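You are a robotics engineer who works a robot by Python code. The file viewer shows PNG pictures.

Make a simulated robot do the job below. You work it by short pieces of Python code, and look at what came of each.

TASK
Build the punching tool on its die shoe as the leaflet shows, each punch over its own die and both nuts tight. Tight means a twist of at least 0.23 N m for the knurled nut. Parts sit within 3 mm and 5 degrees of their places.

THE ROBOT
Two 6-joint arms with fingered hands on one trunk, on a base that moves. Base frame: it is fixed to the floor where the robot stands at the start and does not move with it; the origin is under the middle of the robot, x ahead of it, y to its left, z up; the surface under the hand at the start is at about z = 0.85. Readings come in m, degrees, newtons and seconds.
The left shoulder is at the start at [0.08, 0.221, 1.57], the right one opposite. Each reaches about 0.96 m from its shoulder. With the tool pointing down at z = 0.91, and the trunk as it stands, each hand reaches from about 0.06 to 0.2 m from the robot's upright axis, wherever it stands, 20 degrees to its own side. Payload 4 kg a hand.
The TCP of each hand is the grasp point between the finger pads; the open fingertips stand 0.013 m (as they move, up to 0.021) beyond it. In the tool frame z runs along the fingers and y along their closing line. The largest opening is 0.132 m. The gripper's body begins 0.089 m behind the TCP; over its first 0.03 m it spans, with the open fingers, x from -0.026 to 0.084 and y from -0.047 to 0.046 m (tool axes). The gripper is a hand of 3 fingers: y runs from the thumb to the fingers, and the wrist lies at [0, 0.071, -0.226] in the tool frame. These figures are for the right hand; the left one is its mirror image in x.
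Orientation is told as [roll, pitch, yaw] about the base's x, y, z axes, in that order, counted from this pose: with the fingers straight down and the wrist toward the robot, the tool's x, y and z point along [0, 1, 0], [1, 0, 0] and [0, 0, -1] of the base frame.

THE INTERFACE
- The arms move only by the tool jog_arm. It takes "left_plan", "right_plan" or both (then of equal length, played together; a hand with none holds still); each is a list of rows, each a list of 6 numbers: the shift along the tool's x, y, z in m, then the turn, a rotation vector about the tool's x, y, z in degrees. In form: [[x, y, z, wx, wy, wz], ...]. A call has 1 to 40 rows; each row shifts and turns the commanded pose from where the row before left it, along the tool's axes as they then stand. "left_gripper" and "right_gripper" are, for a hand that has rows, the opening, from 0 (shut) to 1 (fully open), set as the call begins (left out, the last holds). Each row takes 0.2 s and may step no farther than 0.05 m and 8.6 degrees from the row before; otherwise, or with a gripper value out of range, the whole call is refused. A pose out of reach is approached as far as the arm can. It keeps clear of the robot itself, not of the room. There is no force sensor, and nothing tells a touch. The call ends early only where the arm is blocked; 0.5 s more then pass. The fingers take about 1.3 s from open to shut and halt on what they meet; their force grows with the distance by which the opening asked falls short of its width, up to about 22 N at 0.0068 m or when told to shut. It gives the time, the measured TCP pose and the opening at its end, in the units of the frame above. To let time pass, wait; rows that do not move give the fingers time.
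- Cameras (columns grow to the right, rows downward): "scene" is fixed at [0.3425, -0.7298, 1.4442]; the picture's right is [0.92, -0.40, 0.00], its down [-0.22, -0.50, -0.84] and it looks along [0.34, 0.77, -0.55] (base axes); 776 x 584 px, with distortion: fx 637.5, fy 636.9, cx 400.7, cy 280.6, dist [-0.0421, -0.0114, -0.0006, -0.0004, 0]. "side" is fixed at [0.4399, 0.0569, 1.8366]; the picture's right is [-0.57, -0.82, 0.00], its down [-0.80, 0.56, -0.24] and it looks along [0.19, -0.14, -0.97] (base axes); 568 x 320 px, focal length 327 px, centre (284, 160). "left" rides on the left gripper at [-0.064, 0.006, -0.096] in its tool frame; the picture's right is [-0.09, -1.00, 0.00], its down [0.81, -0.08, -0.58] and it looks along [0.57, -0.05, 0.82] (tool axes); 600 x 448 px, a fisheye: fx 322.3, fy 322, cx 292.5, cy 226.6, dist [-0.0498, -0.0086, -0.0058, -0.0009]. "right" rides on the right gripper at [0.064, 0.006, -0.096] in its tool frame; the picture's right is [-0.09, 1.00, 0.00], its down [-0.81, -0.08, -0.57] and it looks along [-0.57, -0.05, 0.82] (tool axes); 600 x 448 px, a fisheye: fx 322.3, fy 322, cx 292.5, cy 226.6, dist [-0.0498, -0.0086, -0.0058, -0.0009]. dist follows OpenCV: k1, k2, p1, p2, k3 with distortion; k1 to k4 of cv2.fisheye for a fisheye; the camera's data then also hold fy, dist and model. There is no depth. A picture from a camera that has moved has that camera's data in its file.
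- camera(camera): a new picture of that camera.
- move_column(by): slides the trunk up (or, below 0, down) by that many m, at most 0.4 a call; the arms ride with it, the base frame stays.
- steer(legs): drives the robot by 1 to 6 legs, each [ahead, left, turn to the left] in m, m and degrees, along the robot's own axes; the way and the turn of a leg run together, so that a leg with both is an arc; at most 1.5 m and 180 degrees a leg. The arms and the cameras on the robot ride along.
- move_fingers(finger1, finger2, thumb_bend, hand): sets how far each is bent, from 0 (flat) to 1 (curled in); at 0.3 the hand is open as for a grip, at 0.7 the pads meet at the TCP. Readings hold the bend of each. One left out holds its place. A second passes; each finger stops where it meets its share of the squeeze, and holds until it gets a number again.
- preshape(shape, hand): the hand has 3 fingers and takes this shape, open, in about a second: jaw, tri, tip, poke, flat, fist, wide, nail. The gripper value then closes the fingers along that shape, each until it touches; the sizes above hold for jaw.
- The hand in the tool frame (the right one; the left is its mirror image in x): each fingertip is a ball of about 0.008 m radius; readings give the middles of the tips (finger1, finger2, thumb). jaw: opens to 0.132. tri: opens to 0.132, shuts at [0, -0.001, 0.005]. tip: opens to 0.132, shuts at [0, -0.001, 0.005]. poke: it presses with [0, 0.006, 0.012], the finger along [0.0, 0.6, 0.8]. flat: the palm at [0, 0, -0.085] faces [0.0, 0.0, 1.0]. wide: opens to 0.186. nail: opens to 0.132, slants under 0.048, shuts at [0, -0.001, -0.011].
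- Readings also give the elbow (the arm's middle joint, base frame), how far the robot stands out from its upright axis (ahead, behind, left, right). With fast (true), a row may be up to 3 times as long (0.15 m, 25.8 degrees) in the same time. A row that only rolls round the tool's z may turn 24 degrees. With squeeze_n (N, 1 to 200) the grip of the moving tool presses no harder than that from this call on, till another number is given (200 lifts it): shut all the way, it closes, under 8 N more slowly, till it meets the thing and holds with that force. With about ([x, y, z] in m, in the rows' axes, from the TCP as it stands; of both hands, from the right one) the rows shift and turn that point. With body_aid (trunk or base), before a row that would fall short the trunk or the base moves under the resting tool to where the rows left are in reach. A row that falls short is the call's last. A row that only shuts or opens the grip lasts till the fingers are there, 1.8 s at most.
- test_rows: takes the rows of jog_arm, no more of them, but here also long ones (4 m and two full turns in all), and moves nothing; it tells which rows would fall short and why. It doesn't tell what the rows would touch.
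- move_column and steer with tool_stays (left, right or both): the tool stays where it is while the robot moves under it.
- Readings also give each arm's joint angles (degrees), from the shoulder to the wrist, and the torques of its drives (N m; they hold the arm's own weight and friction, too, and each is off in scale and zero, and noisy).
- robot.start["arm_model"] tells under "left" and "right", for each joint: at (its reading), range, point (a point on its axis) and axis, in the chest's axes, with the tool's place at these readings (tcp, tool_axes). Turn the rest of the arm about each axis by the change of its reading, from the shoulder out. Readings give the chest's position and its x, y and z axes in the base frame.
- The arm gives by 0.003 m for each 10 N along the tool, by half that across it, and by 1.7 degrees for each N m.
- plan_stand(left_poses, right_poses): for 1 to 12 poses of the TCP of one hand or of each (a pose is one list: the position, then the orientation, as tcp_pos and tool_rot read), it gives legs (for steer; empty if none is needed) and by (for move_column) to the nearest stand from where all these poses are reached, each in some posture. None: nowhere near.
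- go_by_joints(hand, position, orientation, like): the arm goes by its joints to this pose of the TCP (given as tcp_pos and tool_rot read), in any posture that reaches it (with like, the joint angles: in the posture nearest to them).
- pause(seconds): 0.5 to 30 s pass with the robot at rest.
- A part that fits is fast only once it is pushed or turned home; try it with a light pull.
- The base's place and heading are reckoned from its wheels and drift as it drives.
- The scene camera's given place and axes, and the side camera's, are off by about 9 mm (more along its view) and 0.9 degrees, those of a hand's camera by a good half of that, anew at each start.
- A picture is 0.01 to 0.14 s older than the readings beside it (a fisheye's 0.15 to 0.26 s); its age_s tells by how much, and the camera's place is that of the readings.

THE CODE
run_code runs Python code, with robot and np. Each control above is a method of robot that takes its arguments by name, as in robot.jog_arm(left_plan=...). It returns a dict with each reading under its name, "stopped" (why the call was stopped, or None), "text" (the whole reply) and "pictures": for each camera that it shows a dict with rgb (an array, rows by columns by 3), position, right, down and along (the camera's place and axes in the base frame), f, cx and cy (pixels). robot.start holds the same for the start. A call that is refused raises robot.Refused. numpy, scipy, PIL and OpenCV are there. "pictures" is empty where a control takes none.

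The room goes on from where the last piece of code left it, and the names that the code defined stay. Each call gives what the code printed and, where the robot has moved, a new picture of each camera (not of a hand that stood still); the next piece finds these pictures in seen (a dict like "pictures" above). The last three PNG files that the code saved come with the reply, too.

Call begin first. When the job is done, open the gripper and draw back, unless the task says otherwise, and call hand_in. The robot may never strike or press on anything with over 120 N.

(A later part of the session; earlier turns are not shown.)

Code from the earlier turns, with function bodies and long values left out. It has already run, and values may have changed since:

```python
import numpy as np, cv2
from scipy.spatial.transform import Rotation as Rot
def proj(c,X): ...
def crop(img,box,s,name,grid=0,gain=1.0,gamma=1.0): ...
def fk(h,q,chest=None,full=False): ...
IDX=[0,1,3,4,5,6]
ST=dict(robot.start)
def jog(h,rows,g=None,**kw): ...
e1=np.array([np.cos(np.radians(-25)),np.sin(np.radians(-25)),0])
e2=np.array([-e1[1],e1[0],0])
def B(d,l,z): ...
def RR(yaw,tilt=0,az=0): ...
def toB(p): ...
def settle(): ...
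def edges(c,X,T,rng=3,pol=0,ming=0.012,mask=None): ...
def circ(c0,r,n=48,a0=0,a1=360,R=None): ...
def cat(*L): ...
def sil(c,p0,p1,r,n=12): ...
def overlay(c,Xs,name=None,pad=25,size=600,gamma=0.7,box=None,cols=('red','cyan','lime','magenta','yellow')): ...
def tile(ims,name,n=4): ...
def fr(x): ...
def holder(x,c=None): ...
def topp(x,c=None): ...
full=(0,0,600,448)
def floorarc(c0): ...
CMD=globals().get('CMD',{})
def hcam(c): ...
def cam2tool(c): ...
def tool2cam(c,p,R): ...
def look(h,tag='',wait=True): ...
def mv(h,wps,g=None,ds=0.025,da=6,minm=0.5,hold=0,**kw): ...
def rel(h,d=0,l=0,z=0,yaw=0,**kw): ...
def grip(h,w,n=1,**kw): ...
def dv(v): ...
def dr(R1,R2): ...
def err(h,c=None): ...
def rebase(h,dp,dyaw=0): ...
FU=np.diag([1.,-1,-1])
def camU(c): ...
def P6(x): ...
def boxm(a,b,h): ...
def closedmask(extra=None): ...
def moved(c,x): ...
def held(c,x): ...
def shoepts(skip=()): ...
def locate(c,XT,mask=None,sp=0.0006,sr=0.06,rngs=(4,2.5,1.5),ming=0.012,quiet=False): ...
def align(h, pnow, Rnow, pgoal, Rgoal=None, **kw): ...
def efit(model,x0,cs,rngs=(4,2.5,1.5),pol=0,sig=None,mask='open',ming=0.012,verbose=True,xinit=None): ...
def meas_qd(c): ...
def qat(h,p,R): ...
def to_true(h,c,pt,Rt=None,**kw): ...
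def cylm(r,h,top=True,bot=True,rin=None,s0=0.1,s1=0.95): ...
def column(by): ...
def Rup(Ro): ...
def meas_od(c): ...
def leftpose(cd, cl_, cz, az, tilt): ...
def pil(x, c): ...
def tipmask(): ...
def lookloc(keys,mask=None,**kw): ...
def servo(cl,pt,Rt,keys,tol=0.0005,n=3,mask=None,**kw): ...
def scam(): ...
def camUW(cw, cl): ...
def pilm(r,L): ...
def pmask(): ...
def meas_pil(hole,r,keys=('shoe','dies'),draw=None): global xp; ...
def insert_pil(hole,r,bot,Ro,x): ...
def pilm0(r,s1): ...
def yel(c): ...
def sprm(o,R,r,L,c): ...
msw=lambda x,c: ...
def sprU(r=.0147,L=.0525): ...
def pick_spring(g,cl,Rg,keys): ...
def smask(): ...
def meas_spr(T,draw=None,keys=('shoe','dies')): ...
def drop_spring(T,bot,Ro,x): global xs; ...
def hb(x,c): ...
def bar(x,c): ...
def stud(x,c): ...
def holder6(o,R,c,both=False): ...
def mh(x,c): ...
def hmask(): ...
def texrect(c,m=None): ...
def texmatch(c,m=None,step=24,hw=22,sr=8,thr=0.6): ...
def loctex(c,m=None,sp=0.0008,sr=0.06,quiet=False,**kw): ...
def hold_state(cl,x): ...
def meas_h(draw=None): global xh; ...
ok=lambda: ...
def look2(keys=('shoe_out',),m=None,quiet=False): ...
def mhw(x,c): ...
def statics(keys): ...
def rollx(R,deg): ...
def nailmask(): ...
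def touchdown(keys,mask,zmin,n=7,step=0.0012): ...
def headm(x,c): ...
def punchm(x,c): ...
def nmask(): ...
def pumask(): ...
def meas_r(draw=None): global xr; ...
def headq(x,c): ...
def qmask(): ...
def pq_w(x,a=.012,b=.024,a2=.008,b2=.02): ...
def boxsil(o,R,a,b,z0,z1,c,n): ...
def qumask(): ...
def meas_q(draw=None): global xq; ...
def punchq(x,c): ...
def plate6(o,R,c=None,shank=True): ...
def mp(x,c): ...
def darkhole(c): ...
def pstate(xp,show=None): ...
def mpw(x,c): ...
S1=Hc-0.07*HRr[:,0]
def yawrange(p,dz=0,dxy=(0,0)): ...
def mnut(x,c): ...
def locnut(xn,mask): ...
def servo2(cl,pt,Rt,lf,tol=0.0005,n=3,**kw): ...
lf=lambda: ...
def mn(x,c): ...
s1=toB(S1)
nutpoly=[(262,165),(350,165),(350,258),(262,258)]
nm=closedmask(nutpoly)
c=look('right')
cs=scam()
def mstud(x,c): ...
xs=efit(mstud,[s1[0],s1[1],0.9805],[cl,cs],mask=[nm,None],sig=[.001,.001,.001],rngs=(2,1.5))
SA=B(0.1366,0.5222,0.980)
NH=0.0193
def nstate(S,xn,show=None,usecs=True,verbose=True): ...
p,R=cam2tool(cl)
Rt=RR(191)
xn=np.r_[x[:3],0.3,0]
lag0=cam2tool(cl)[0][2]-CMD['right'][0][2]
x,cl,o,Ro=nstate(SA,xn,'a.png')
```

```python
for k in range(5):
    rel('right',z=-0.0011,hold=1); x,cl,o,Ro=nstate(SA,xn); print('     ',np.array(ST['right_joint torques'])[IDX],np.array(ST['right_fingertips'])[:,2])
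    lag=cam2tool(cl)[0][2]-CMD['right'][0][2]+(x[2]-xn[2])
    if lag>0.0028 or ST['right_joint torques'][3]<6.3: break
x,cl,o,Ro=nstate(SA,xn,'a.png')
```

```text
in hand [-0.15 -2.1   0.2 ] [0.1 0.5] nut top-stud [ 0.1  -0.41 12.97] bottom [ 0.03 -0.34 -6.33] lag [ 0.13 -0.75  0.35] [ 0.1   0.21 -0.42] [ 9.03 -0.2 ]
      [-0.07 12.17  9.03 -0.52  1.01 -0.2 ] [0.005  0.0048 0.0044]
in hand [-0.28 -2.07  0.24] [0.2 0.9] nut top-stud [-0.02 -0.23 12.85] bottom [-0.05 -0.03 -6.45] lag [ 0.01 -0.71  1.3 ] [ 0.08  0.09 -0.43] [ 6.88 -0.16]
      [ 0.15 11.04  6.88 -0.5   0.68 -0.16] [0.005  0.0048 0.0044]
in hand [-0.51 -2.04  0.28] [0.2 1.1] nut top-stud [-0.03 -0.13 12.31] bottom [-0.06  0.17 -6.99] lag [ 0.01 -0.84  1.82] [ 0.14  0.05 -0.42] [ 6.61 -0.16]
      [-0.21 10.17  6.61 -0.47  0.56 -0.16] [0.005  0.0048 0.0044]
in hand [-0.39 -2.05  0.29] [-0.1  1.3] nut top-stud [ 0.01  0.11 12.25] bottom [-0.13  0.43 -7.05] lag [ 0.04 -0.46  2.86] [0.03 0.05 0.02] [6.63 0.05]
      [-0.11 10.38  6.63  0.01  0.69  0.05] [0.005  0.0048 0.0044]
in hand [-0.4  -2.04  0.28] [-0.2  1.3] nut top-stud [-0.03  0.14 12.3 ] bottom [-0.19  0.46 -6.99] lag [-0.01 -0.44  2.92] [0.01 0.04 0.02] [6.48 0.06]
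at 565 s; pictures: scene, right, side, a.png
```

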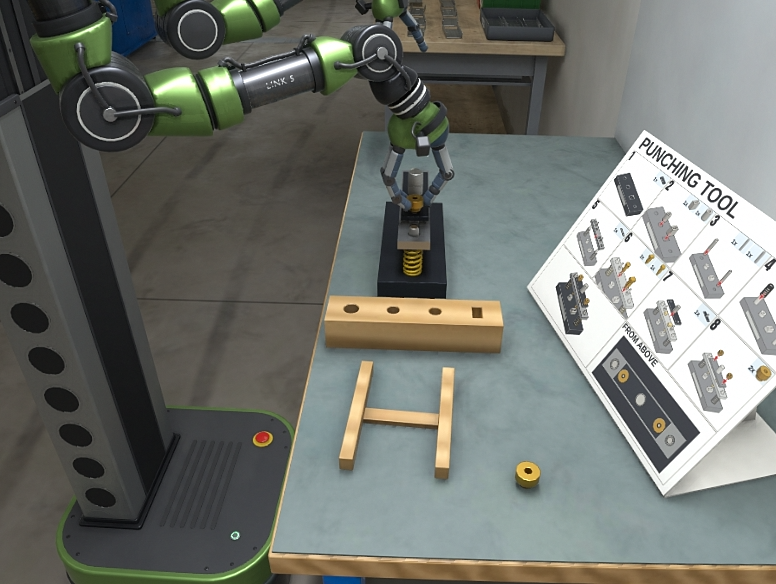

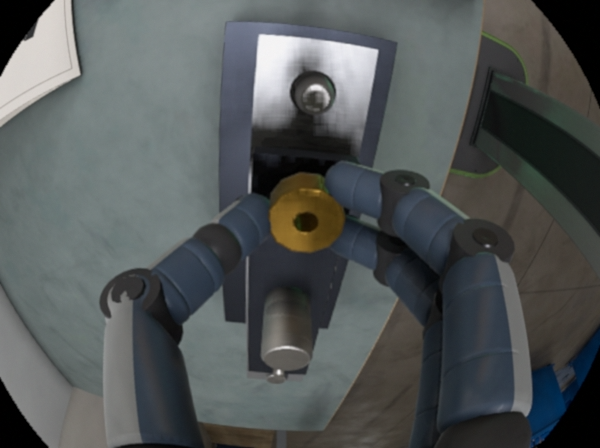

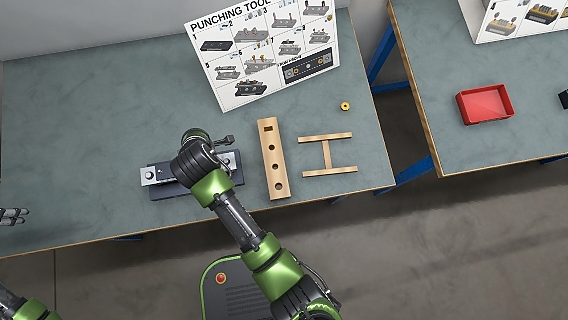

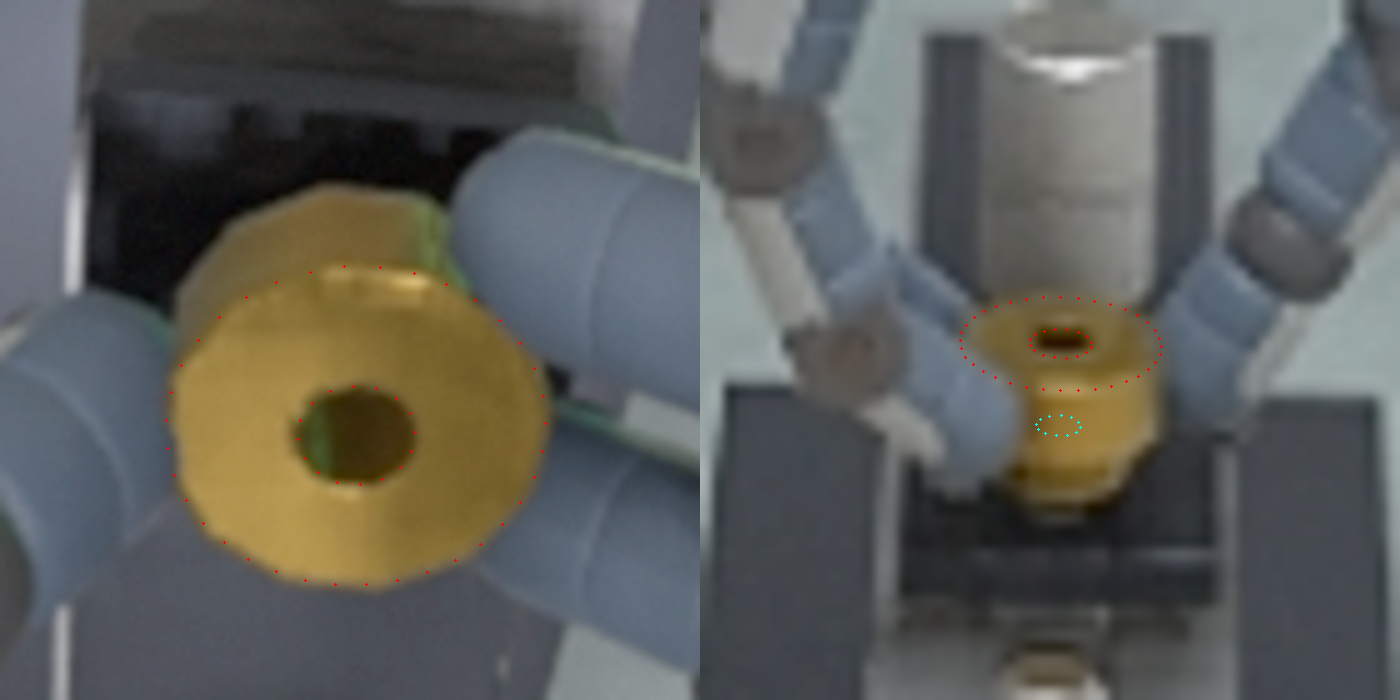

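```python
def yawof(R): return (np.degrees(np.arctan2(R[:,1]@e2,R[:,1]@e1)))%360
print(yawof(RR(191)),yawof(CMD['right'][1]))
def turn(dy,dz=0,off=None,da=7.5,g=None,hold=1,dxy=(0,0),**kw):
    p,R=CMD['right']; off=xn[:3] if off is None else off; cen=p+R@FU@np.r_[off[:2],0]; n=int(np.ceil(abs(dy)/da)); W=[]
    for i in range(1,n+1):
        Q=Rot.from_euler('z',dy*i/n,degrees=True).as_matrix(); W.append((cen+Q@(p-cen)+(np.array([0,0,dz])+dxy[0]*e1+dxy[1]*e2)*i/n,Q@R))
    return mv('right',W,g=g,da=8.4,hold=hold,**kw)
def nphase(cl,o,Ro):
    # angle (mod 30) of the corners of the twelve-sided head, in the bench frame
    Rb=Rot.from_euler('z',-25,degrees=True).as_matrix(); X,T=circ(o,0.0137,180,R=Rb); th=np.radians(np.linspace(0,360,180,endpoint=False))
    cy=yel(cl); e,n,ok=edges(cy,X,T,2.2,0,0.012,None); uv=proj(cy,X); rad=np.cross(T,[0,0,1]); g=((proj(cy,X+rad*1e-3)-uv)*n).sum(1)
    dr_=((e-uv)*n).sum(1)/g
    v=np.array(cl['position'])-o; a=np.arctan2(v@e2,v@e1); dd=np.abs((th-a+np.pi)%(2*np.pi)-np.pi)
    ok&=(np.abs(dr_)<0.8)
    A=np.c_[np.cos(12*th),np.sin(12*th),np.ones(180),np.cos(th),np.sin(th),np.cos(2*th),np.sin(2*th)]; w=ok*1.0*np.where(dd<1.2,0.5,1)
    for it in range(4):
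        k=np.linalg.lstsq(A*w[:,None],dr_*w,rcond=None)[0]; w=ok*np.where(dd<1.2,0.5,1)/np.sqrt(1+((A@k-dr_)/0.15)**2)
    return round(np.degrees(np.arctan2(k[1],k[0]))/12%30,1),round(float(np.hypot(k[0],k[1])),2)
def rep(S,show=None):
    global x,cl,o,Ro
    x,cl,o,Ro=nstate(S,xn,show); y=yawof(cam2tool(cl)[1]); ph=nphase(cl,o,Ro); print('      yaw %.2f phase'%y,ph,'in hand %.1f'%((ph[0]-y)%30),np.array(ST['right_joint torques'])[IDX])
rep(SA)
for k in range(3):
    turn(-30); rep(SA,'a.png' if k==2 else None)
```

```text
191.0 191.3666355570265
in hand [-0.37 -2.15  0.27] [-0.1  1.2] nut top-stud [ 0.05 -0.02 12.4 ] bottom [-0.08  0.26 -6.9 ] lag [ 0.17 -0.56  3.02] [0.05 0.06 0.03] [6.89 0.06]
      yaw 191.39 phase (np.float64(15.0), 0.16) in hand 3.6 [-0.06 10.24  6.89  0.09  0.68  0.06]
in hand [-0.52 -2.19  0.25] [-0.   1.2] nut top-stud [ 0.44  0.2  12.2 ] bottom [ 0.48  0.49 -7.1 ] lag [ 0.54 -0.45  2.84] [ 0.04  0.02 -0.12] [ 6.46 -0.08]
      yaw 161.25 phase (np.float64(16.4), 0.17) in hand 5.1 [-0.13 10.25  6.46 -0.22  0.38 -0.08]
in hand [-0.54 -2.12  0.36] [-0.2  0.8] nut top-stud [ 0.54  0.37 11.79] bottom [ 0.6   0.64 -7.51] lag [ 0.51 -0.16  2.32] [ 0.24 -0.04 -0.17] [ 6.  -0.1]
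      yaw 131.20 phase (np.float64(16.8), 0.17) in hand 5.6 [-0.53 10.68  6.   -0.44  0.01 -0.1 ]
in hand [-0.85 -1.88  0.5 ] [-0.1  1.5] nut top-stud [ 0.82  0.06 11.42] bottom [ 1.23  0.24 -7.87] lag [ 0.45 -0.17  1.81] [ 0.06 -0.13  0.09] [ 6.48 -0.15]
      yaw 101.46 phase (np.float64(17.6), 0.16) in hand 6.1 [-1.15 13.22  6.48 -0.02 -0.3  -0.15]
at 571 s; pictures: scene, right, side, a.png
```

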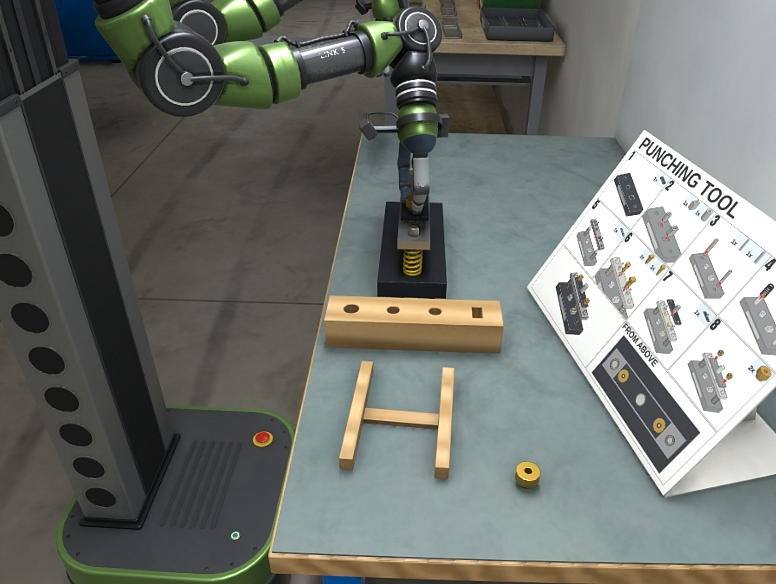

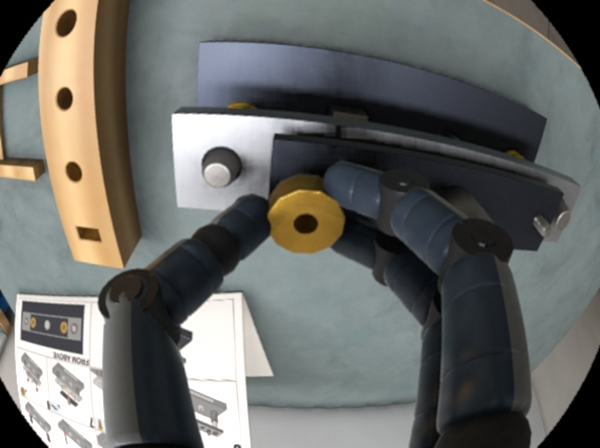

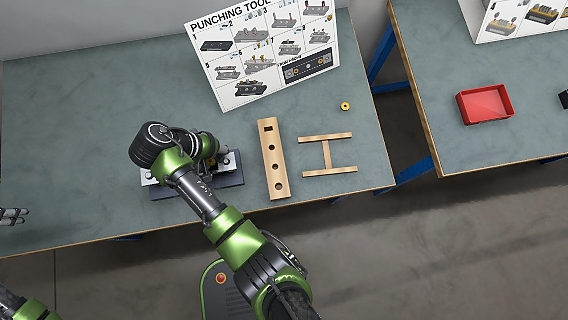

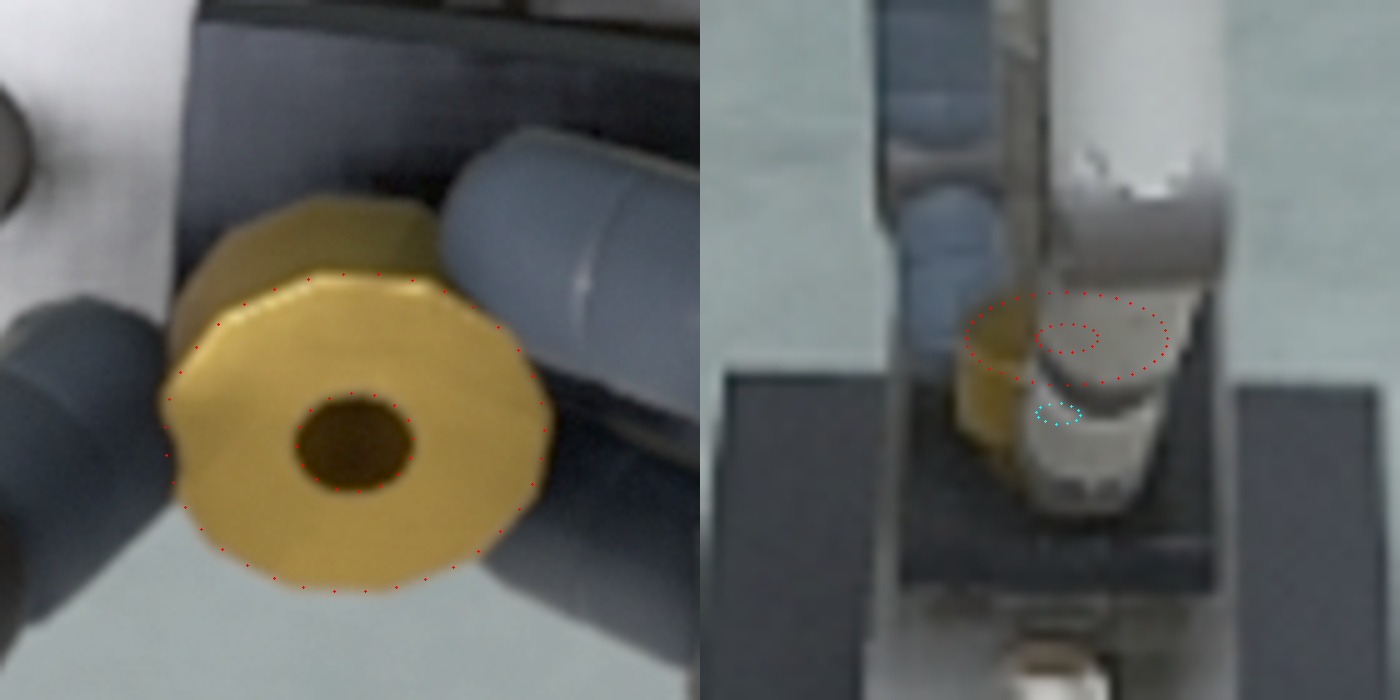

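```python
rel('right',z=0.001,hold=0)
grip('right',0.034,1)
print(ST['time'])
turn(90,dz=0.001,hold=1)
def mnw(x,c):
    o=B(*x[:3]); return cat(circ(o,0.0136,48),circ(o,0.0042,20))
def free(x0,show=None,usecs=True):
    global cl,cs
    c=look('right'); tm=tipmask(); m=tm.copy(); cv2.fillPoly(m,[np.array(nutpoly)],0); cl=loctex(c,m*closedmask(),quiet=True); cs=scam()
    x=efit(mnw,x0,[yel(cl),yel(cs)] if usecs else [yel(cl)],mask=None,sig=[.0004,.0004,.002],rngs=(3,2,1.5),verbose=False)
    o=B(*x); ph=nphase(cl,o,None); p,R=cam2tool(cl)
    print('nut',np.round(x*1000,2),'phase',ph,'in hand',np.round((R@FU).T@(o-p)*1000,2),'yaw %.2f'%yawof(R),'lag',dv(p-CMD['right'][0]),np.array(ST['right_joint torques'])[[3,6]])
    if show: tile([overlay(cl,[mnw(x,cl)[0]],size=700,box=(235,135,375,275)),overlay(cs,[mnw(x,cs)[0]],size=700,pad=22)],show,2)
    return x
xa=free([0.1366,0.5222,0.992],'a.png')
```

```text
grip 0.0338 [0.6, 0.6, 0.6] [[0.0116, 0.024, 0.0044], [-0.0116, 0.0261, 0.0054], [0.0001, -0.0245, 0.0048]]
572.3
nut [136.61 521.95 992.29] phase (np.float64(18.1), 0.17) in hand [ 0.57 -2.47 -0.54] yaw 191.20 lag [0.27 0.2  1.74] [ 7.84 -0.07]
at 576 s; pictures: scene, right, side, a.png
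```

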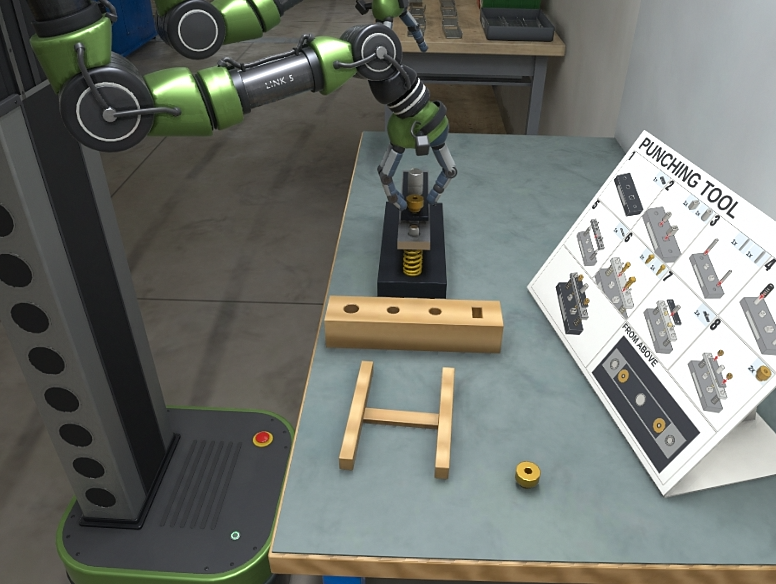

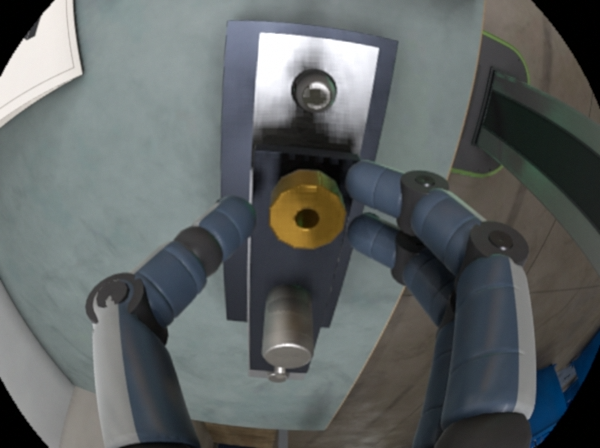

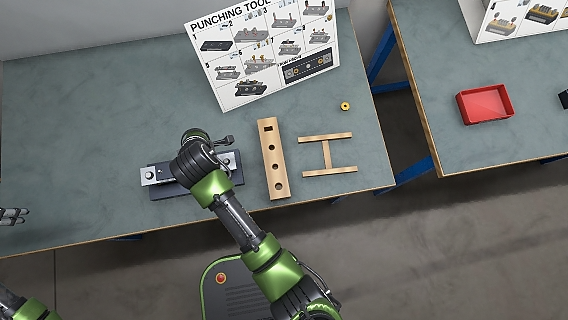

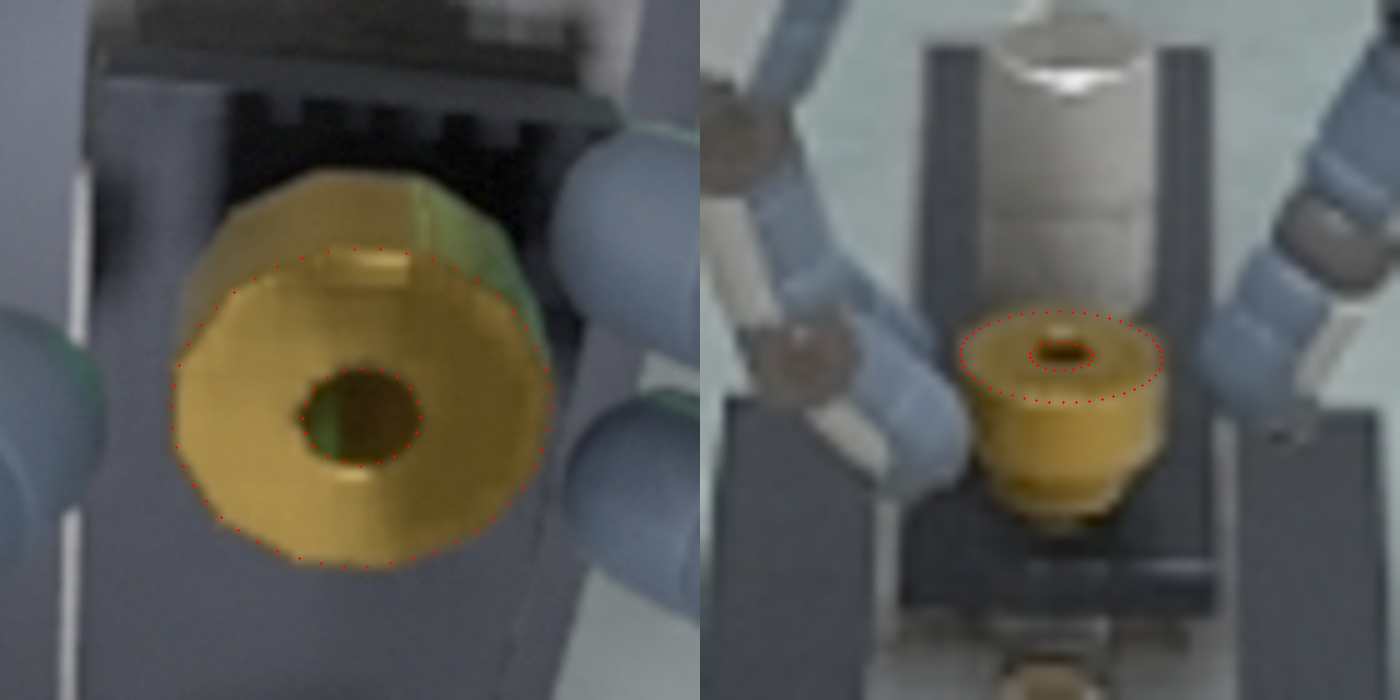

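```python
xn=np.array([0,-0.0021,0.0003,0,0])
def centre(xa,zoff=0.0003,tol=0.0005):
    p,R=cam2tool(cl); e=B(*xa)-(p+R@FU@np.r_[xn[:2],zoff])
    if np.linalg.norm(e)>tol: mv('right',[(CMD['right'][0]+e,None)],hold=0)
def stroke(S,xa,ang=85,press=0.0012,sq=8,pitch=0.00125,show=None,zoff=0.0003):
    centre(xa,zoff)
    grip_(0.0,sq)
    rel('right',z=-press)
    turn(-ang,dz=-pitch*ang/360); rep(S)
    rel('right',z=press*0.7)
    jog('right',[[0]*6],0.034/0.132)
    turn(ang,dz=press*0.3)
    return free(np.r_[toB(S)[:2],xa[2]-pitch*ang/360],show)
def grip_(w,sq): jog('right',[[0]*6]*2,w/0.132,squeeze_n=sq)
for k in range(3):
    xa=stroke(SA,xa,show='a.png' if k==2 else None); print(ST['time'])
```

```text
in hand [-1.67 -2.49  0.7 ] [-0.1  1.6] nut top-stud [ 1.02  0.22 10.66] bottom [ 1.55  0.38 -8.63] lag [-0.21 -0.18  1.19] [-0.06 -0.37 -0.07] [ 6.32 -0.46]
      yaw 106.30 phase (np.float64(25.3), 0.16) in hand 9.0 [ 0.11 12.5   6.32 -0.92 -0.75 -0.46]
nut [136.68 521.9  992.12] phase (np.float64(25.0), 0.18) in hand [-0.93 -1.68  0.66] yaw 191.24 lag [ 0.1  -0.85  1.5 ] [ 7.61 -0.16]
587.0
in hand [-0.55 -2.67  0.6 ] [-0.4  1.2] nut top-stud [ 0.81  0.23 10.85] bottom [ 1.18  0.47 -8.45] lag [ 0.47 -1.02  1.42] [ 0.06 -0.38 -0.23] [ 6.94 -0.45]
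      yaw 106.14 phase (np.float64(0.4), 0.17) in hand 14.3 [ 0.87 12.88  6.94 -1.19 -0.74 -0.45]
nut [136.66 521.87 991.81] phase (np.float64(0.8), 0.17) in hand [-0.07 -2.27  0.66] yaw 191.12 lag [ 0.27 -0.91  1.13] [ 7.01 -0.1 ]
598.2
in hand [-0.71 -2.17  0.63] [-0.2  1.4] nut top-stud [ 1.02  0.2  10.38] bottom [ 1.41  0.48 -8.91] lag [ 0.37 -0.6   1.21] [ 0.23 -0.22 -0.25] [ 6.73 -0.22]
      yaw 106.12 phase (np.float64(5.3), 0.16) in hand 19.2 [ 1.19 13.76  6.73 -0.97 -0.01 -0.22]
nut [136.64 521.71 991.45] phase (np.float64(5.8), 0.16) in hand [-0.36 -2.67  0.84] yaw 191.25 lag [ 0.69 -1.28  0.88] [ 8.45 -0.04]
608.9
at 609 s; pictures: scene, side, a.png
```

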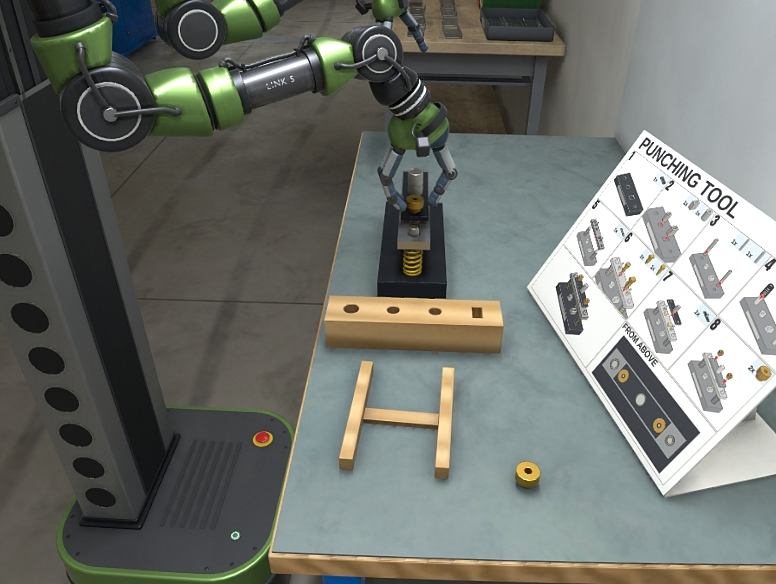

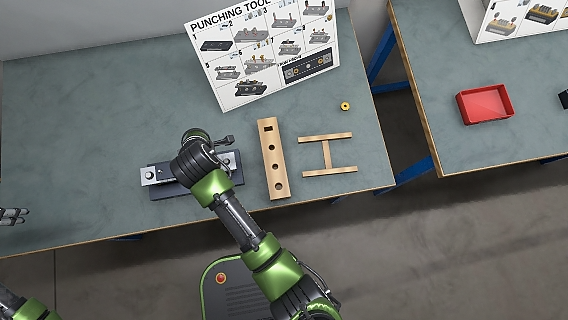

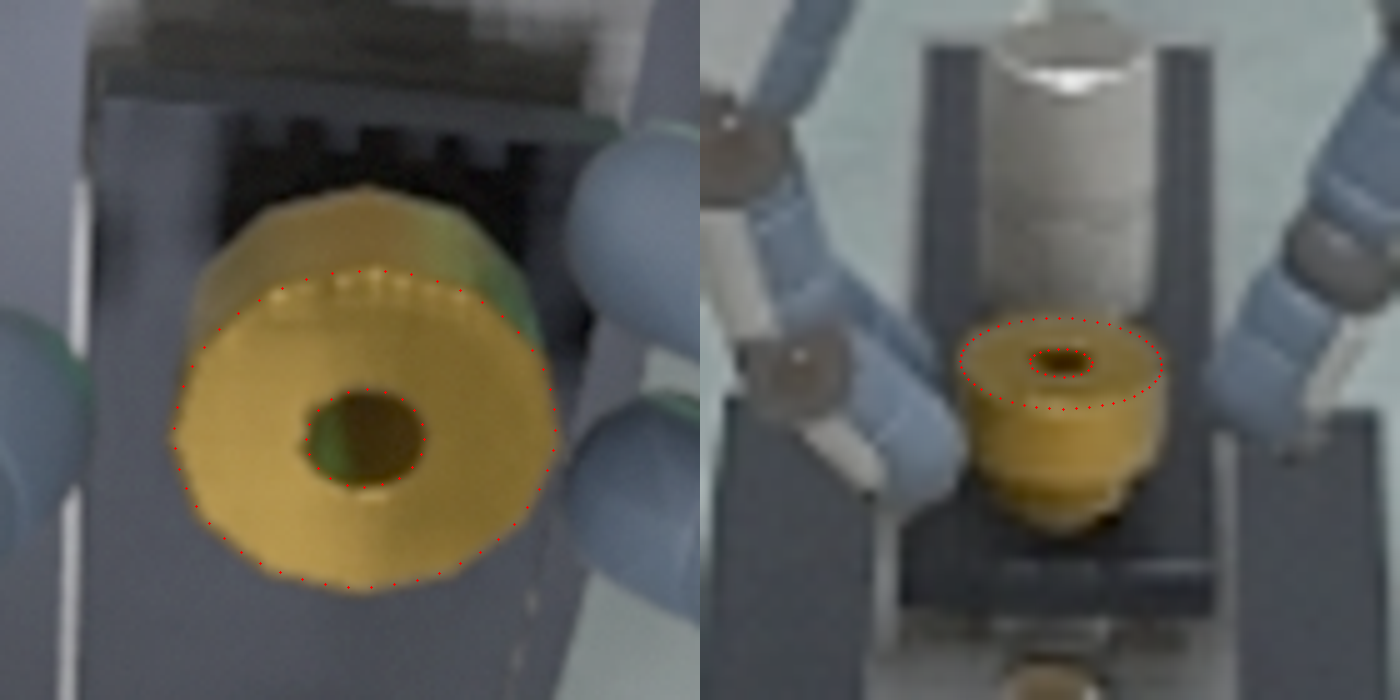

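```python
def stroke(S,xa,ang=85,press=0.0004,sq=8,pitch=0.00125,show=None,zoff=0.0,dxy=(0.0005,0.0003),usecs=True):
    centre(xa,zoff)
    grip_(0.0,sq)
    turn(-ang,dz=-pitch*ang/360-press,dxy=dxy); rep(S)
    jog('right',[[0]*6],0.035/0.132)
    turn(ang,dz=press,dxy=(-dxy[0],-dxy[1]))
    return free(np.r_[toB(S)[:2],xa[2]-pitch*ang/360],show,usecs)
for k in range(6):
    xa=stroke(SA,xa,show='a.png' if k==5 else None); print(ST['time'])
```

```text
in hand [-0.08 -1.19  0.53] [-0.3  0.8] nut top-stud [ 0.58 -0.17 10.75] bottom [ 0.74  0.02 -8.55] lag [ 0.4  -0.42  0.33] [ 0.07 -0.19 -0.07] [ 7.63 -0.04]
      yaw 106.29 phase (np.float64(12.9), 0.15) in hand 26.6 [-0.41 14.66  7.63 -0.73  0.15 -0.04]
nut [136.64 521.89 991.39] phase (np.float64(13.1), 0.17) in hand [-0.91 -1.74  0.33] yaw 191.23 lag [ 0.52 -2.07  0.78] [ 7.73 -0.1 ]
619.4
in hand [ 0.41 -1.49  0.62] [-0.2  1.3] nut top-stud [ 0.9  -0.1  10.14] bottom [ 1.28  0.07 -9.15] lag [ 1.09 -1.46 -0.38] [-0.12 -0.3  -0.27] [ 7.17 -0.26]
      yaw 106.10 phase (np.float64(21.1), 0.15) in hand 5.0 [-1.46 14.58  7.17  0.12 -0.34 -0.26]
nut [136.58 521.99 991.13] phase (np.float64(20.7), 0.17) in hand [ 0.05 -3.18  1.69] yaw 191.25 lag [ 1.51 -1.72 -0.85] [ 8.24 -0.18]
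629.0
in hand [ 0.02 -1.61  0.46] [-0.8  0.7] nut top-stud [ 0.37 -0.15 10.26] bottom [ 0.49  0.13 -9.04] lag [ 1.28 -1.48 -1.5 ] [-0.12 -0.28 -0.09] [ 6.36 -0.3 ]
      yaw 106.28 phase (np.float64(0.2), 0.16) in hand 13.9 [-2.02 13.16  6.36  0.28 -0.24 -0.3 ]
nut [136.49 521.95 990.73] phase (np.float64(0.1), 0.17) in hand [ 0.66 -1.67  0.27] yaw 191.28 lag [ 0.87 -1.2  -1.24] [ 7.78 -0.12]
638.6
in hand [ 0.12 -2.23  0.48] [-0.6  0.9] nut top-stud [ 0.13 -0.16  9.91] bottom [ 0.31  0.17 -9.39] lag [ 0.75 -1.5  -1.85] [ 0.13 -0.19 -0.37] [ 5.85 -0.42]
      yaw 106.00 phase (np.float64(7.2), 0.16) in hand 21.2 [-0.38 12.19  5.85  0.03 -0.65 -0.42]
nut [136.42 521.85 990.59] phase (np.float64(7.6), 0.17) in hand [ 0.17 -2.31  1.48] yaw 191.36 lag [ 0.97 -1.1  -2.56] [ 7.58 -0.06]
648.4
in hand [-0.46 -2.72  0.55] [-0.5  1.1] nut top-stud [0.52 0.13 9.41] bottom [ 0.77  0.41 -9.89] lag [ 0.9  -1.65 -3.61] [ 0.08 -0.21 -0.16] [ 6.39 -0.07]
      yaw 106.20 phase (np.float64(12.8), 0.16) in hand 26.6 [-0.76 14.12  6.39 -0.49  0.11 -0.07]
nut [136.45 521.78 990.28] phase (np.float64(12.7), 0.16) in hand [-0.65 -0.92  0.98] yaw 191.19 lag [-0.02 -2.05 -3.55] [ 7.81 -0.15]
658.7
in hand [ 0.5  -1.96  0.38] [-0.2  0.4] nut top-stud [ 0.03 -0.19  9.7 ] bottom [ 0.1  -0.09 -9.6 ] lag [ 0.09 -1.85 -3.81] [-0.04 -0.28 -0.28] [ 6.67 -0.02]
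      yaw 106.09 phase (np.float64(18.7), 0.17) in hand 2.6 [-1.88 15.01  6.67 -0.01  0.41 -0.02]
nut [136.43 521.83 989.9 ] phase (np.float64(18.2), 0.18) in hand [ 0.33 -2.87  0.48] yaw 191.26 lag [ 0.66 -1.52 -4.1 ] [ 7.57 -0.24]
669.4
at 669 s; pictures: scene, side, a.png
```

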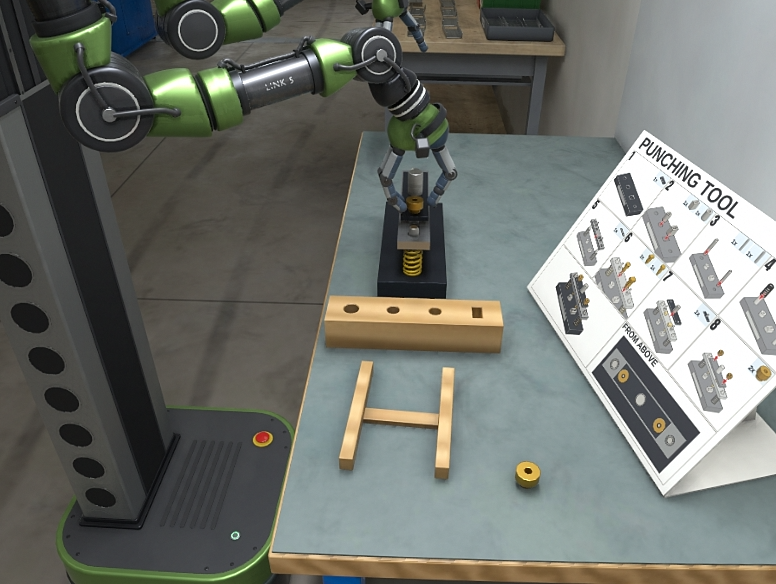

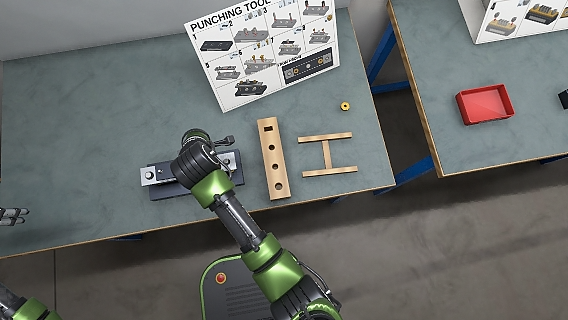

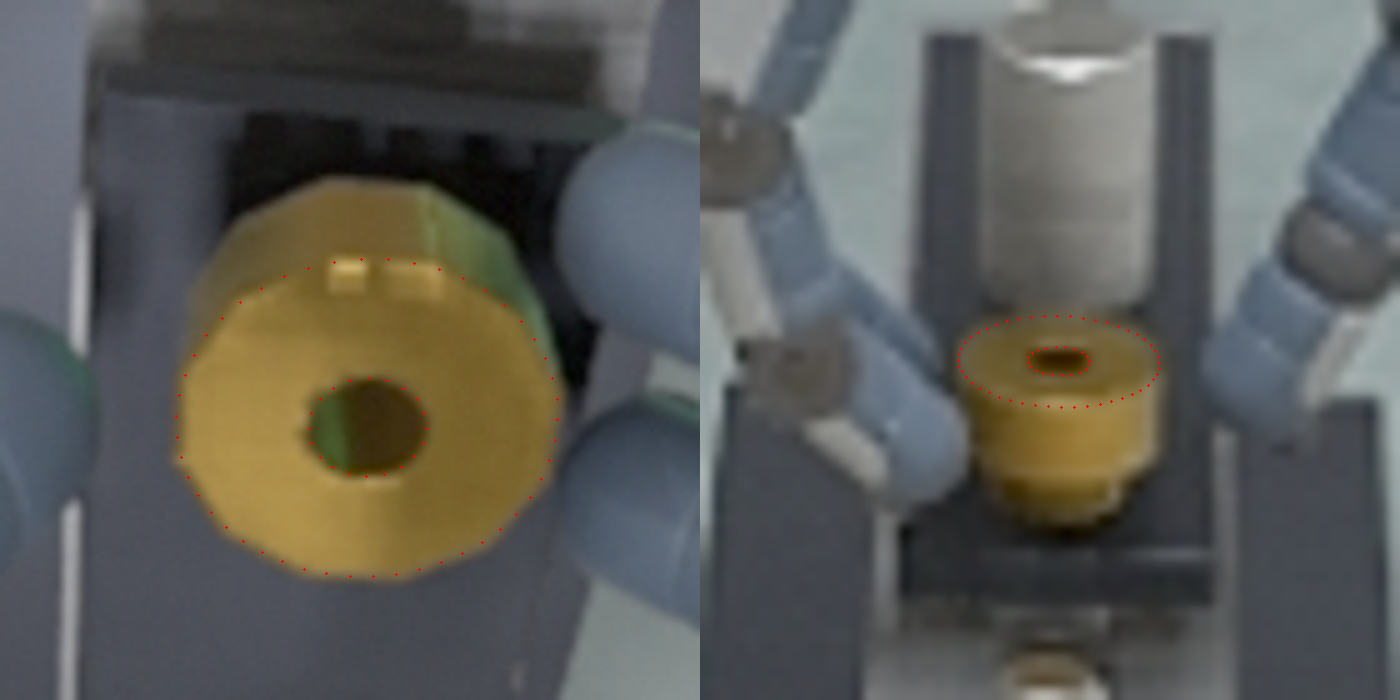

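```python
def resync():
    p,R=cam2tool(cl); CMD['right']=(p,CMD['right'][1])
def run(S,xa,n,usecs=True,**kw):
    ph=nphase(cl,B(*xa),None)[0]
    for k in range(n):
        resync()
        xa=stroke(S,xa,usecs=usecs,show='a.png',**kw); p2=nphase(cl,B(*xa),None)[0]; slip=(p2-ph-5+10)%30-10; ph=p2; print('  == slip %.1f'%slip, ST['time'])
        if slip>6.5 or slip<-4: break
    return xa
xa=run(SA,xa,8)
```

```text
in hand [-0.62 -1.97  0.56] [-0.2  1. ] nut top-stud [0.5  0.05 8.9 ] bottom [  0.76   0.2  -10.39] lag [-0.47  0.08 -0.87] [-0.07 -0.26 -0.14] [ 7.46 -0.05]
      yaw 106.22 phase (np.float64(22.4), 0.16) in hand 6.2 [-1.1  15.66  7.46 -0.06  0.3  -0.05]
nut [136.4  521.89 989.65] phase (np.float64(22.5), 0.17) in hand [ 0.19 -1.6   0.61] yaw 191.26 lag [-0.56  0.15 -0.59] [ 8.32 -0.16]
  == slip -0.7 679.3
in hand [ 0.03 -2.41  0.52] [-0.3  0.6] nut top-stud [ 0.35 -0.    8.73] bottom [  0.48   0.18 -10.57] lag [ 0.16 -0.27 -0.74] [ 0.07 -0.25 -0.11] [ 6.57 -0.21]
      yaw 106.25 phase (np.float64(28.6), 0.18) in hand 12.3 [-1.48 12.99  6.57 -0.32  0.04 -0.21]
nut [136.33 521.9  989.36] phase (np.float64(28.0), 0.18) in hand [-0.49 -2.23  0.54] yaw 191.27 lag [ 0.16 -0.45 -0.51] [ 7.55 -0.16]
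  == slip 0.5 688.9
in hand [-0.09 -1.99  0.57] [-0.5  1.1] nut top-stud [0.34 0.01 8.63] bottom [  0.48   0.29 -10.66] lag [-0.02  0.1  -0.61] [ 0.06  0.15 -0.05] [ 5.76 -0.28]
      yaw 106.32 phase (np.float64(5.5), 0.18) in hand 19.2 [-0.47 13.22  5.76 -0.33 -0.15 -0.28]
nut [136.22 522.03 989.3 ] phase (np.float64(5.6), 0.17) in hand [-0.51 -2.77  1.93] yaw 191.22 lag [ 0.64 -0.25 -1.71] [ 8.24 -0.08]
  == slip 2.6 699.0
in hand [-0.16 -1.28  0.52] [-0.3  0.8] nut top-stud [0.18 0.13 8.23] bottom [  0.36   0.32 -11.06] lag [-0.32  0.74 -0.88] [ 0.07 -0.22 -0.11] [ 7.65 -0.12]
      yaw 106.26 phase (np.float64(16.4), 0.16) in hand 0.1 [ 0.15 15.03  7.65 -0.78 -0.03 -0.12]
nut [136.19 521.88 988.79] phase (np.float64(17.0), 0.16) in hand [-0.52 -1.76  0.43] yaw 191.27 lag [-0.26 -0.73 -0.64] [ 8.13 -0.05]
  == slip 6.4 708.8
in hand [-0.34 -1.02  0.54] [-0.3  1.2] nut top-stud [0.37 0.02 7.49] bottom [  0.67   0.28 -11.81] lag [-0.36  0.98 -1.14] [ 0.15 -0.18 -0.01] [ 6.21 -0.46]
      yaw 106.36 phase (np.float64(24.0), 0.17) in hand 7.6 [-0.83 14.15  6.21  0.03 -0.58 -0.46]
nut [136.28 521.86 988.58] phase (np.float64(24.3), 0.16) in hand [ 0.5  -1.64  0.83] yaw 191.28 lag [-0.45  0.37 -0.72] [ 7.89 -0.02]
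  == slip 2.3 718.6
in hand [-0.89 -2.06  0.65] [-0.1  1.7] nut top-stud [0.8  0.15 7.03] bottom [  1.2    0.35 -12.26] lag [-0.26 -0.02 -1.51] [-0.03  0.09 -0.16] [ 6.76 -0.16]
      yaw 106.20 phase (np.float64(28.7), 0.16) in hand 12.5 [-1.26 15.56  6.76  0.06  0.43 -0.16]
nut [136.3  521.84 988.28] phase (np.float64(29.2), 0.16) in hand [-0.12 -1.06  1.29] yaw 191.21 lag [-0.98 -0.35 -1.31] [7.33 0.01]
  == slip -0.1 728.6
in hand [ 0.27 -1.59  0.46] [-0.6  0.8] nut top-stud [ 0.21 -0.01  7.56] bottom [  0.23   0.25 -11.74] lag [ 0.11  0.62 -0.48] [-0.    0.22 -0.15] [ 7.93 -0.16]
      yaw 106.21 phase (np.float64(4.0), 0.17) in hand 17.8 [-1.45 15.53  7.93 -0.29  0.27 -0.16]
nut [136.29 521.88 988.  ] phase (np.float64(4.4), 0.16) in hand [ 0.09 -2.98  0.36] yaw 191.19 lag [ 0.83  0.29 -0.34] [ 7.46 -0.17]
  == slip 0.2 738.9
in hand [-2.25 -1.7   0.72] [-0.1  1.5] nut top-stud [0.47 0.16 6.77] bottom [  0.87   0.28 -12.52] lag [-1.98 -0.07 -1.24] [-0.12 -0.13  0.07] [7.35 0.11]
      yaw 106.44 phase (np.float64(26.9), 0.16) in hand 10.5 [ 0.64 16.26  7.35 -0.95  0.37  0.11]
nut [136.14 521.78 988.01] phase (np.float64(27.9), 0.16) in hand [-0.34 -2.12  2.15] yaw 191.41 lag [-0.06 -0.43 -1.85] [ 8.55 -0.09]
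  == slip 18.5 748.4
at 748 s; pictures: scene, right, side, a.png
```

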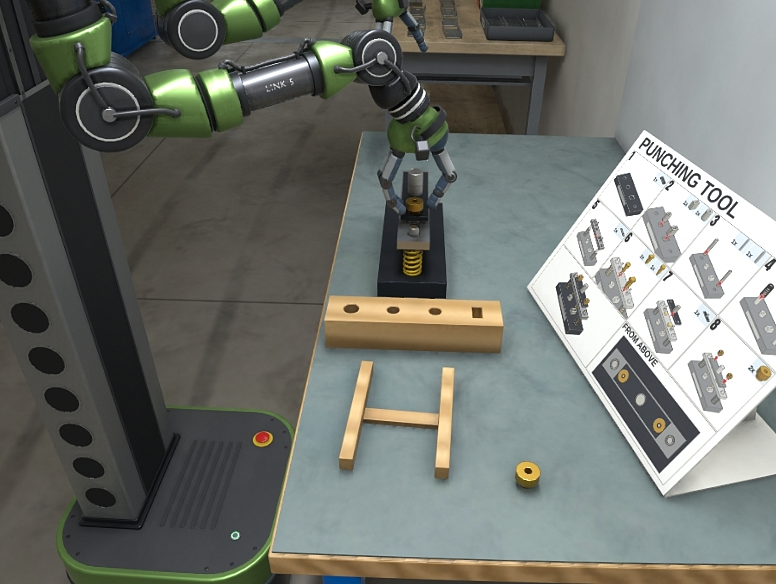

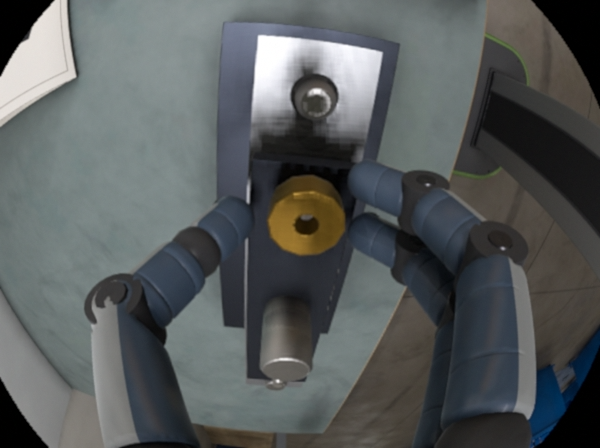

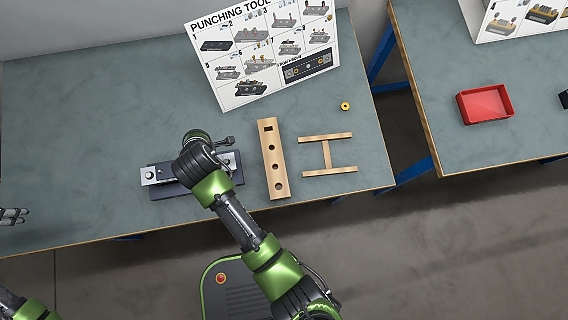

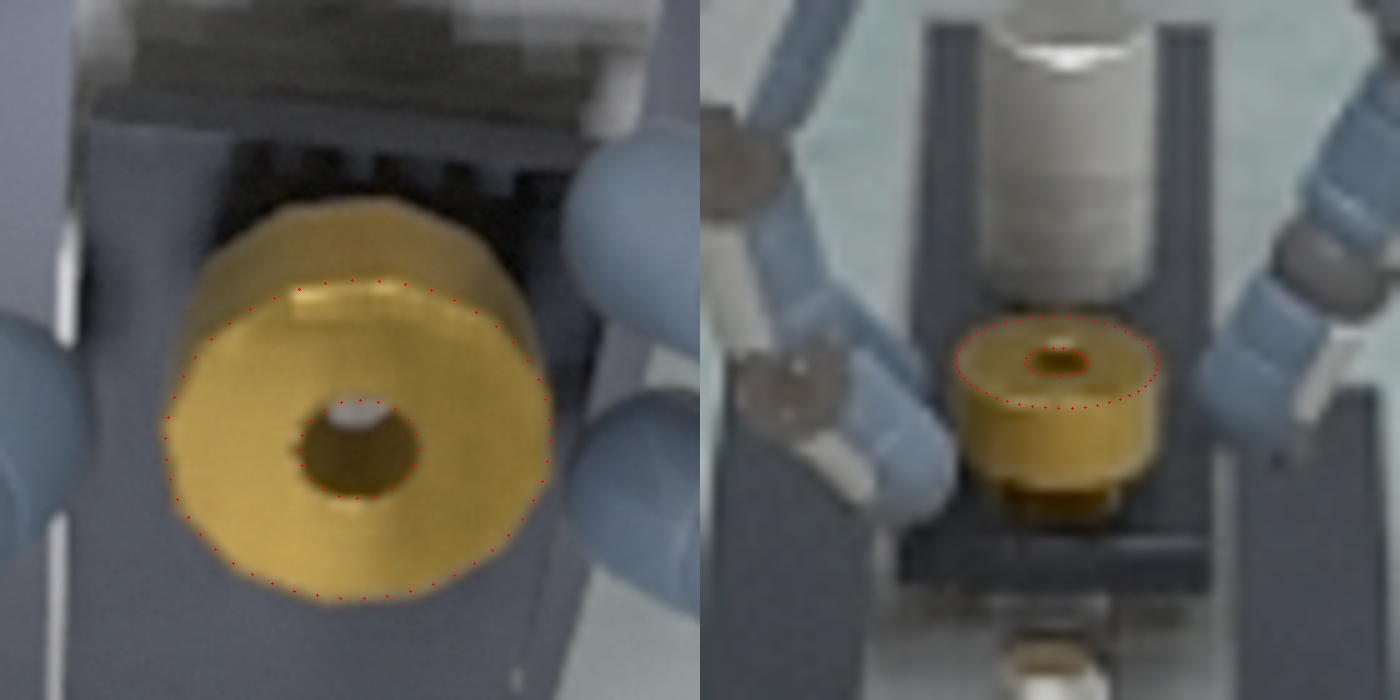

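```python
def jac(q=None):
    q=np.array(ST['right_joint angles'] if q is None else q,float); p,R=fk('right',q); J=[]
    for i in IDX:
        q2=q.copy(); q2[i]+=0.01; p2,R2=fk('right',q2); J.append(np.r_[R.T@(p2-p),R.T@Rot.from_matrix(R2@R.T).as_rotvec()]/np.radians(0.01))
    return np.array(J)
print(np.round(jac(),3))
T=[]
for k in range(6):
    settle(); T.append(np.array(ST['right_joint torques'])[IDX])
print(np.array(T)); print(np.mean(T,0),np.std(T,0))
```

```text
[[ 0.458 -0.116  0.002 -0.005 -0.     1.   ]
 [-0.167 -0.558 -0.473  0.957 -0.29   0.004]
 [-0.06  -0.202 -0.412  0.957 -0.29   0.004]
 [-0.224  0.065  0.02  -0.286 -0.946 -0.153]
 [-0.072 -0.213 -0.067  0.944 -0.252 -0.211]
 [-0.091  0.     0.    -0.    -0.643  0.766]]
[[ 0.54 10.67  7.58 -0.27  0.6  -0.2 ]
 [-1.   11.11  8.49 -0.31  0.52 -0.2 ]
 [-0.14 11.22  7.95 -0.29  0.52 -0.1 ]
 [ 0.4  10.51  7.92 -0.29  0.61 -0.16]
 [-0.1  10.17  7.82 -0.24  0.62 -0.21]
 [-0.13 10.76  7.27 -0.27  0.67 -0.07]]
[-0.0717 10.74    7.8383 -0.2783  0.59   -0.1567] [0.4945 0.3536 0.3728 0.0219 0.0542 0.0537]
at 751 s; pictures: scene, side
```

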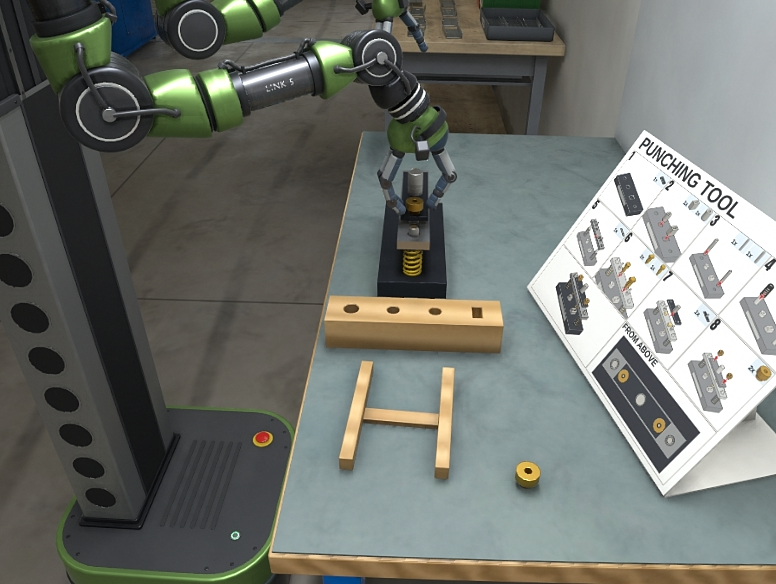

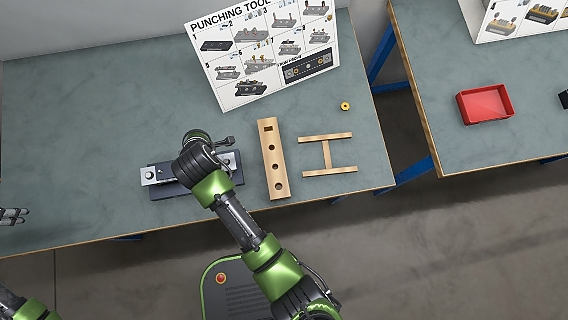

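```python
def tq(n=4):
    T=[]
    for k in range(n): settle(); T.append(np.array(ST['right_joint torques'])[IDX])
    return np.mean(T,0)
def wrench(dt):
    J=jac(); Sw=np.diag(np.array([6,6,6,0.06,0.06,1.0])**2); N=np.diag(np.array([0.7,0.7,0.5,0.12,0.12,0.05])**2)
    return Sw@J.T@np.linalg.solve(J@Sw@J.T+N,dt)
def baseline(n=6,step=10):
    Y=[];T=[]
    for k in range(n):
        turn(-step,hold=0); T.append(tq(4)); Y.append(yawof(CMD['right'][1]))
    turn(step*n)
    Y=np.array(Y);T=np.array(T); print(np.c_[Y,T].round(2)); return [np.polyfit(Y-160,T[:,i],1) for i in range(6)]
resync(); centre(xa,0.0)
BL=baseline()
def bl(y): return np.array([np.polyval(b,y-160) for b in BL])
xa=free(xa)
```

```text
[[181.37  -0.11  11.08   7.54  -0.33   0.58  -0.14]
 [171.37   0.13  11.55   7.78  -0.41   0.49  -0.16]
 [161.37  -0.08  11.88   7.74  -0.45   0.43  -0.16]
 [151.37  -0.26  12.52   7.69  -0.6    0.42  -0.16]
 [141.37   0.05  13.     7.36  -0.62   0.21  -0.18]
 [131.37  -0.16  12.98   7.5   -0.57   0.21  -0.18]]
nut [136.09 521.71 987.98] phase (np.float64(27.4), 0.17) in hand [-0.37 -2.11 -0.54] yaw 191.05 lag [ 0.03 -0.44  0.52] [ 8.04 -0.16]
at 772 s; pictures: scene, side
```

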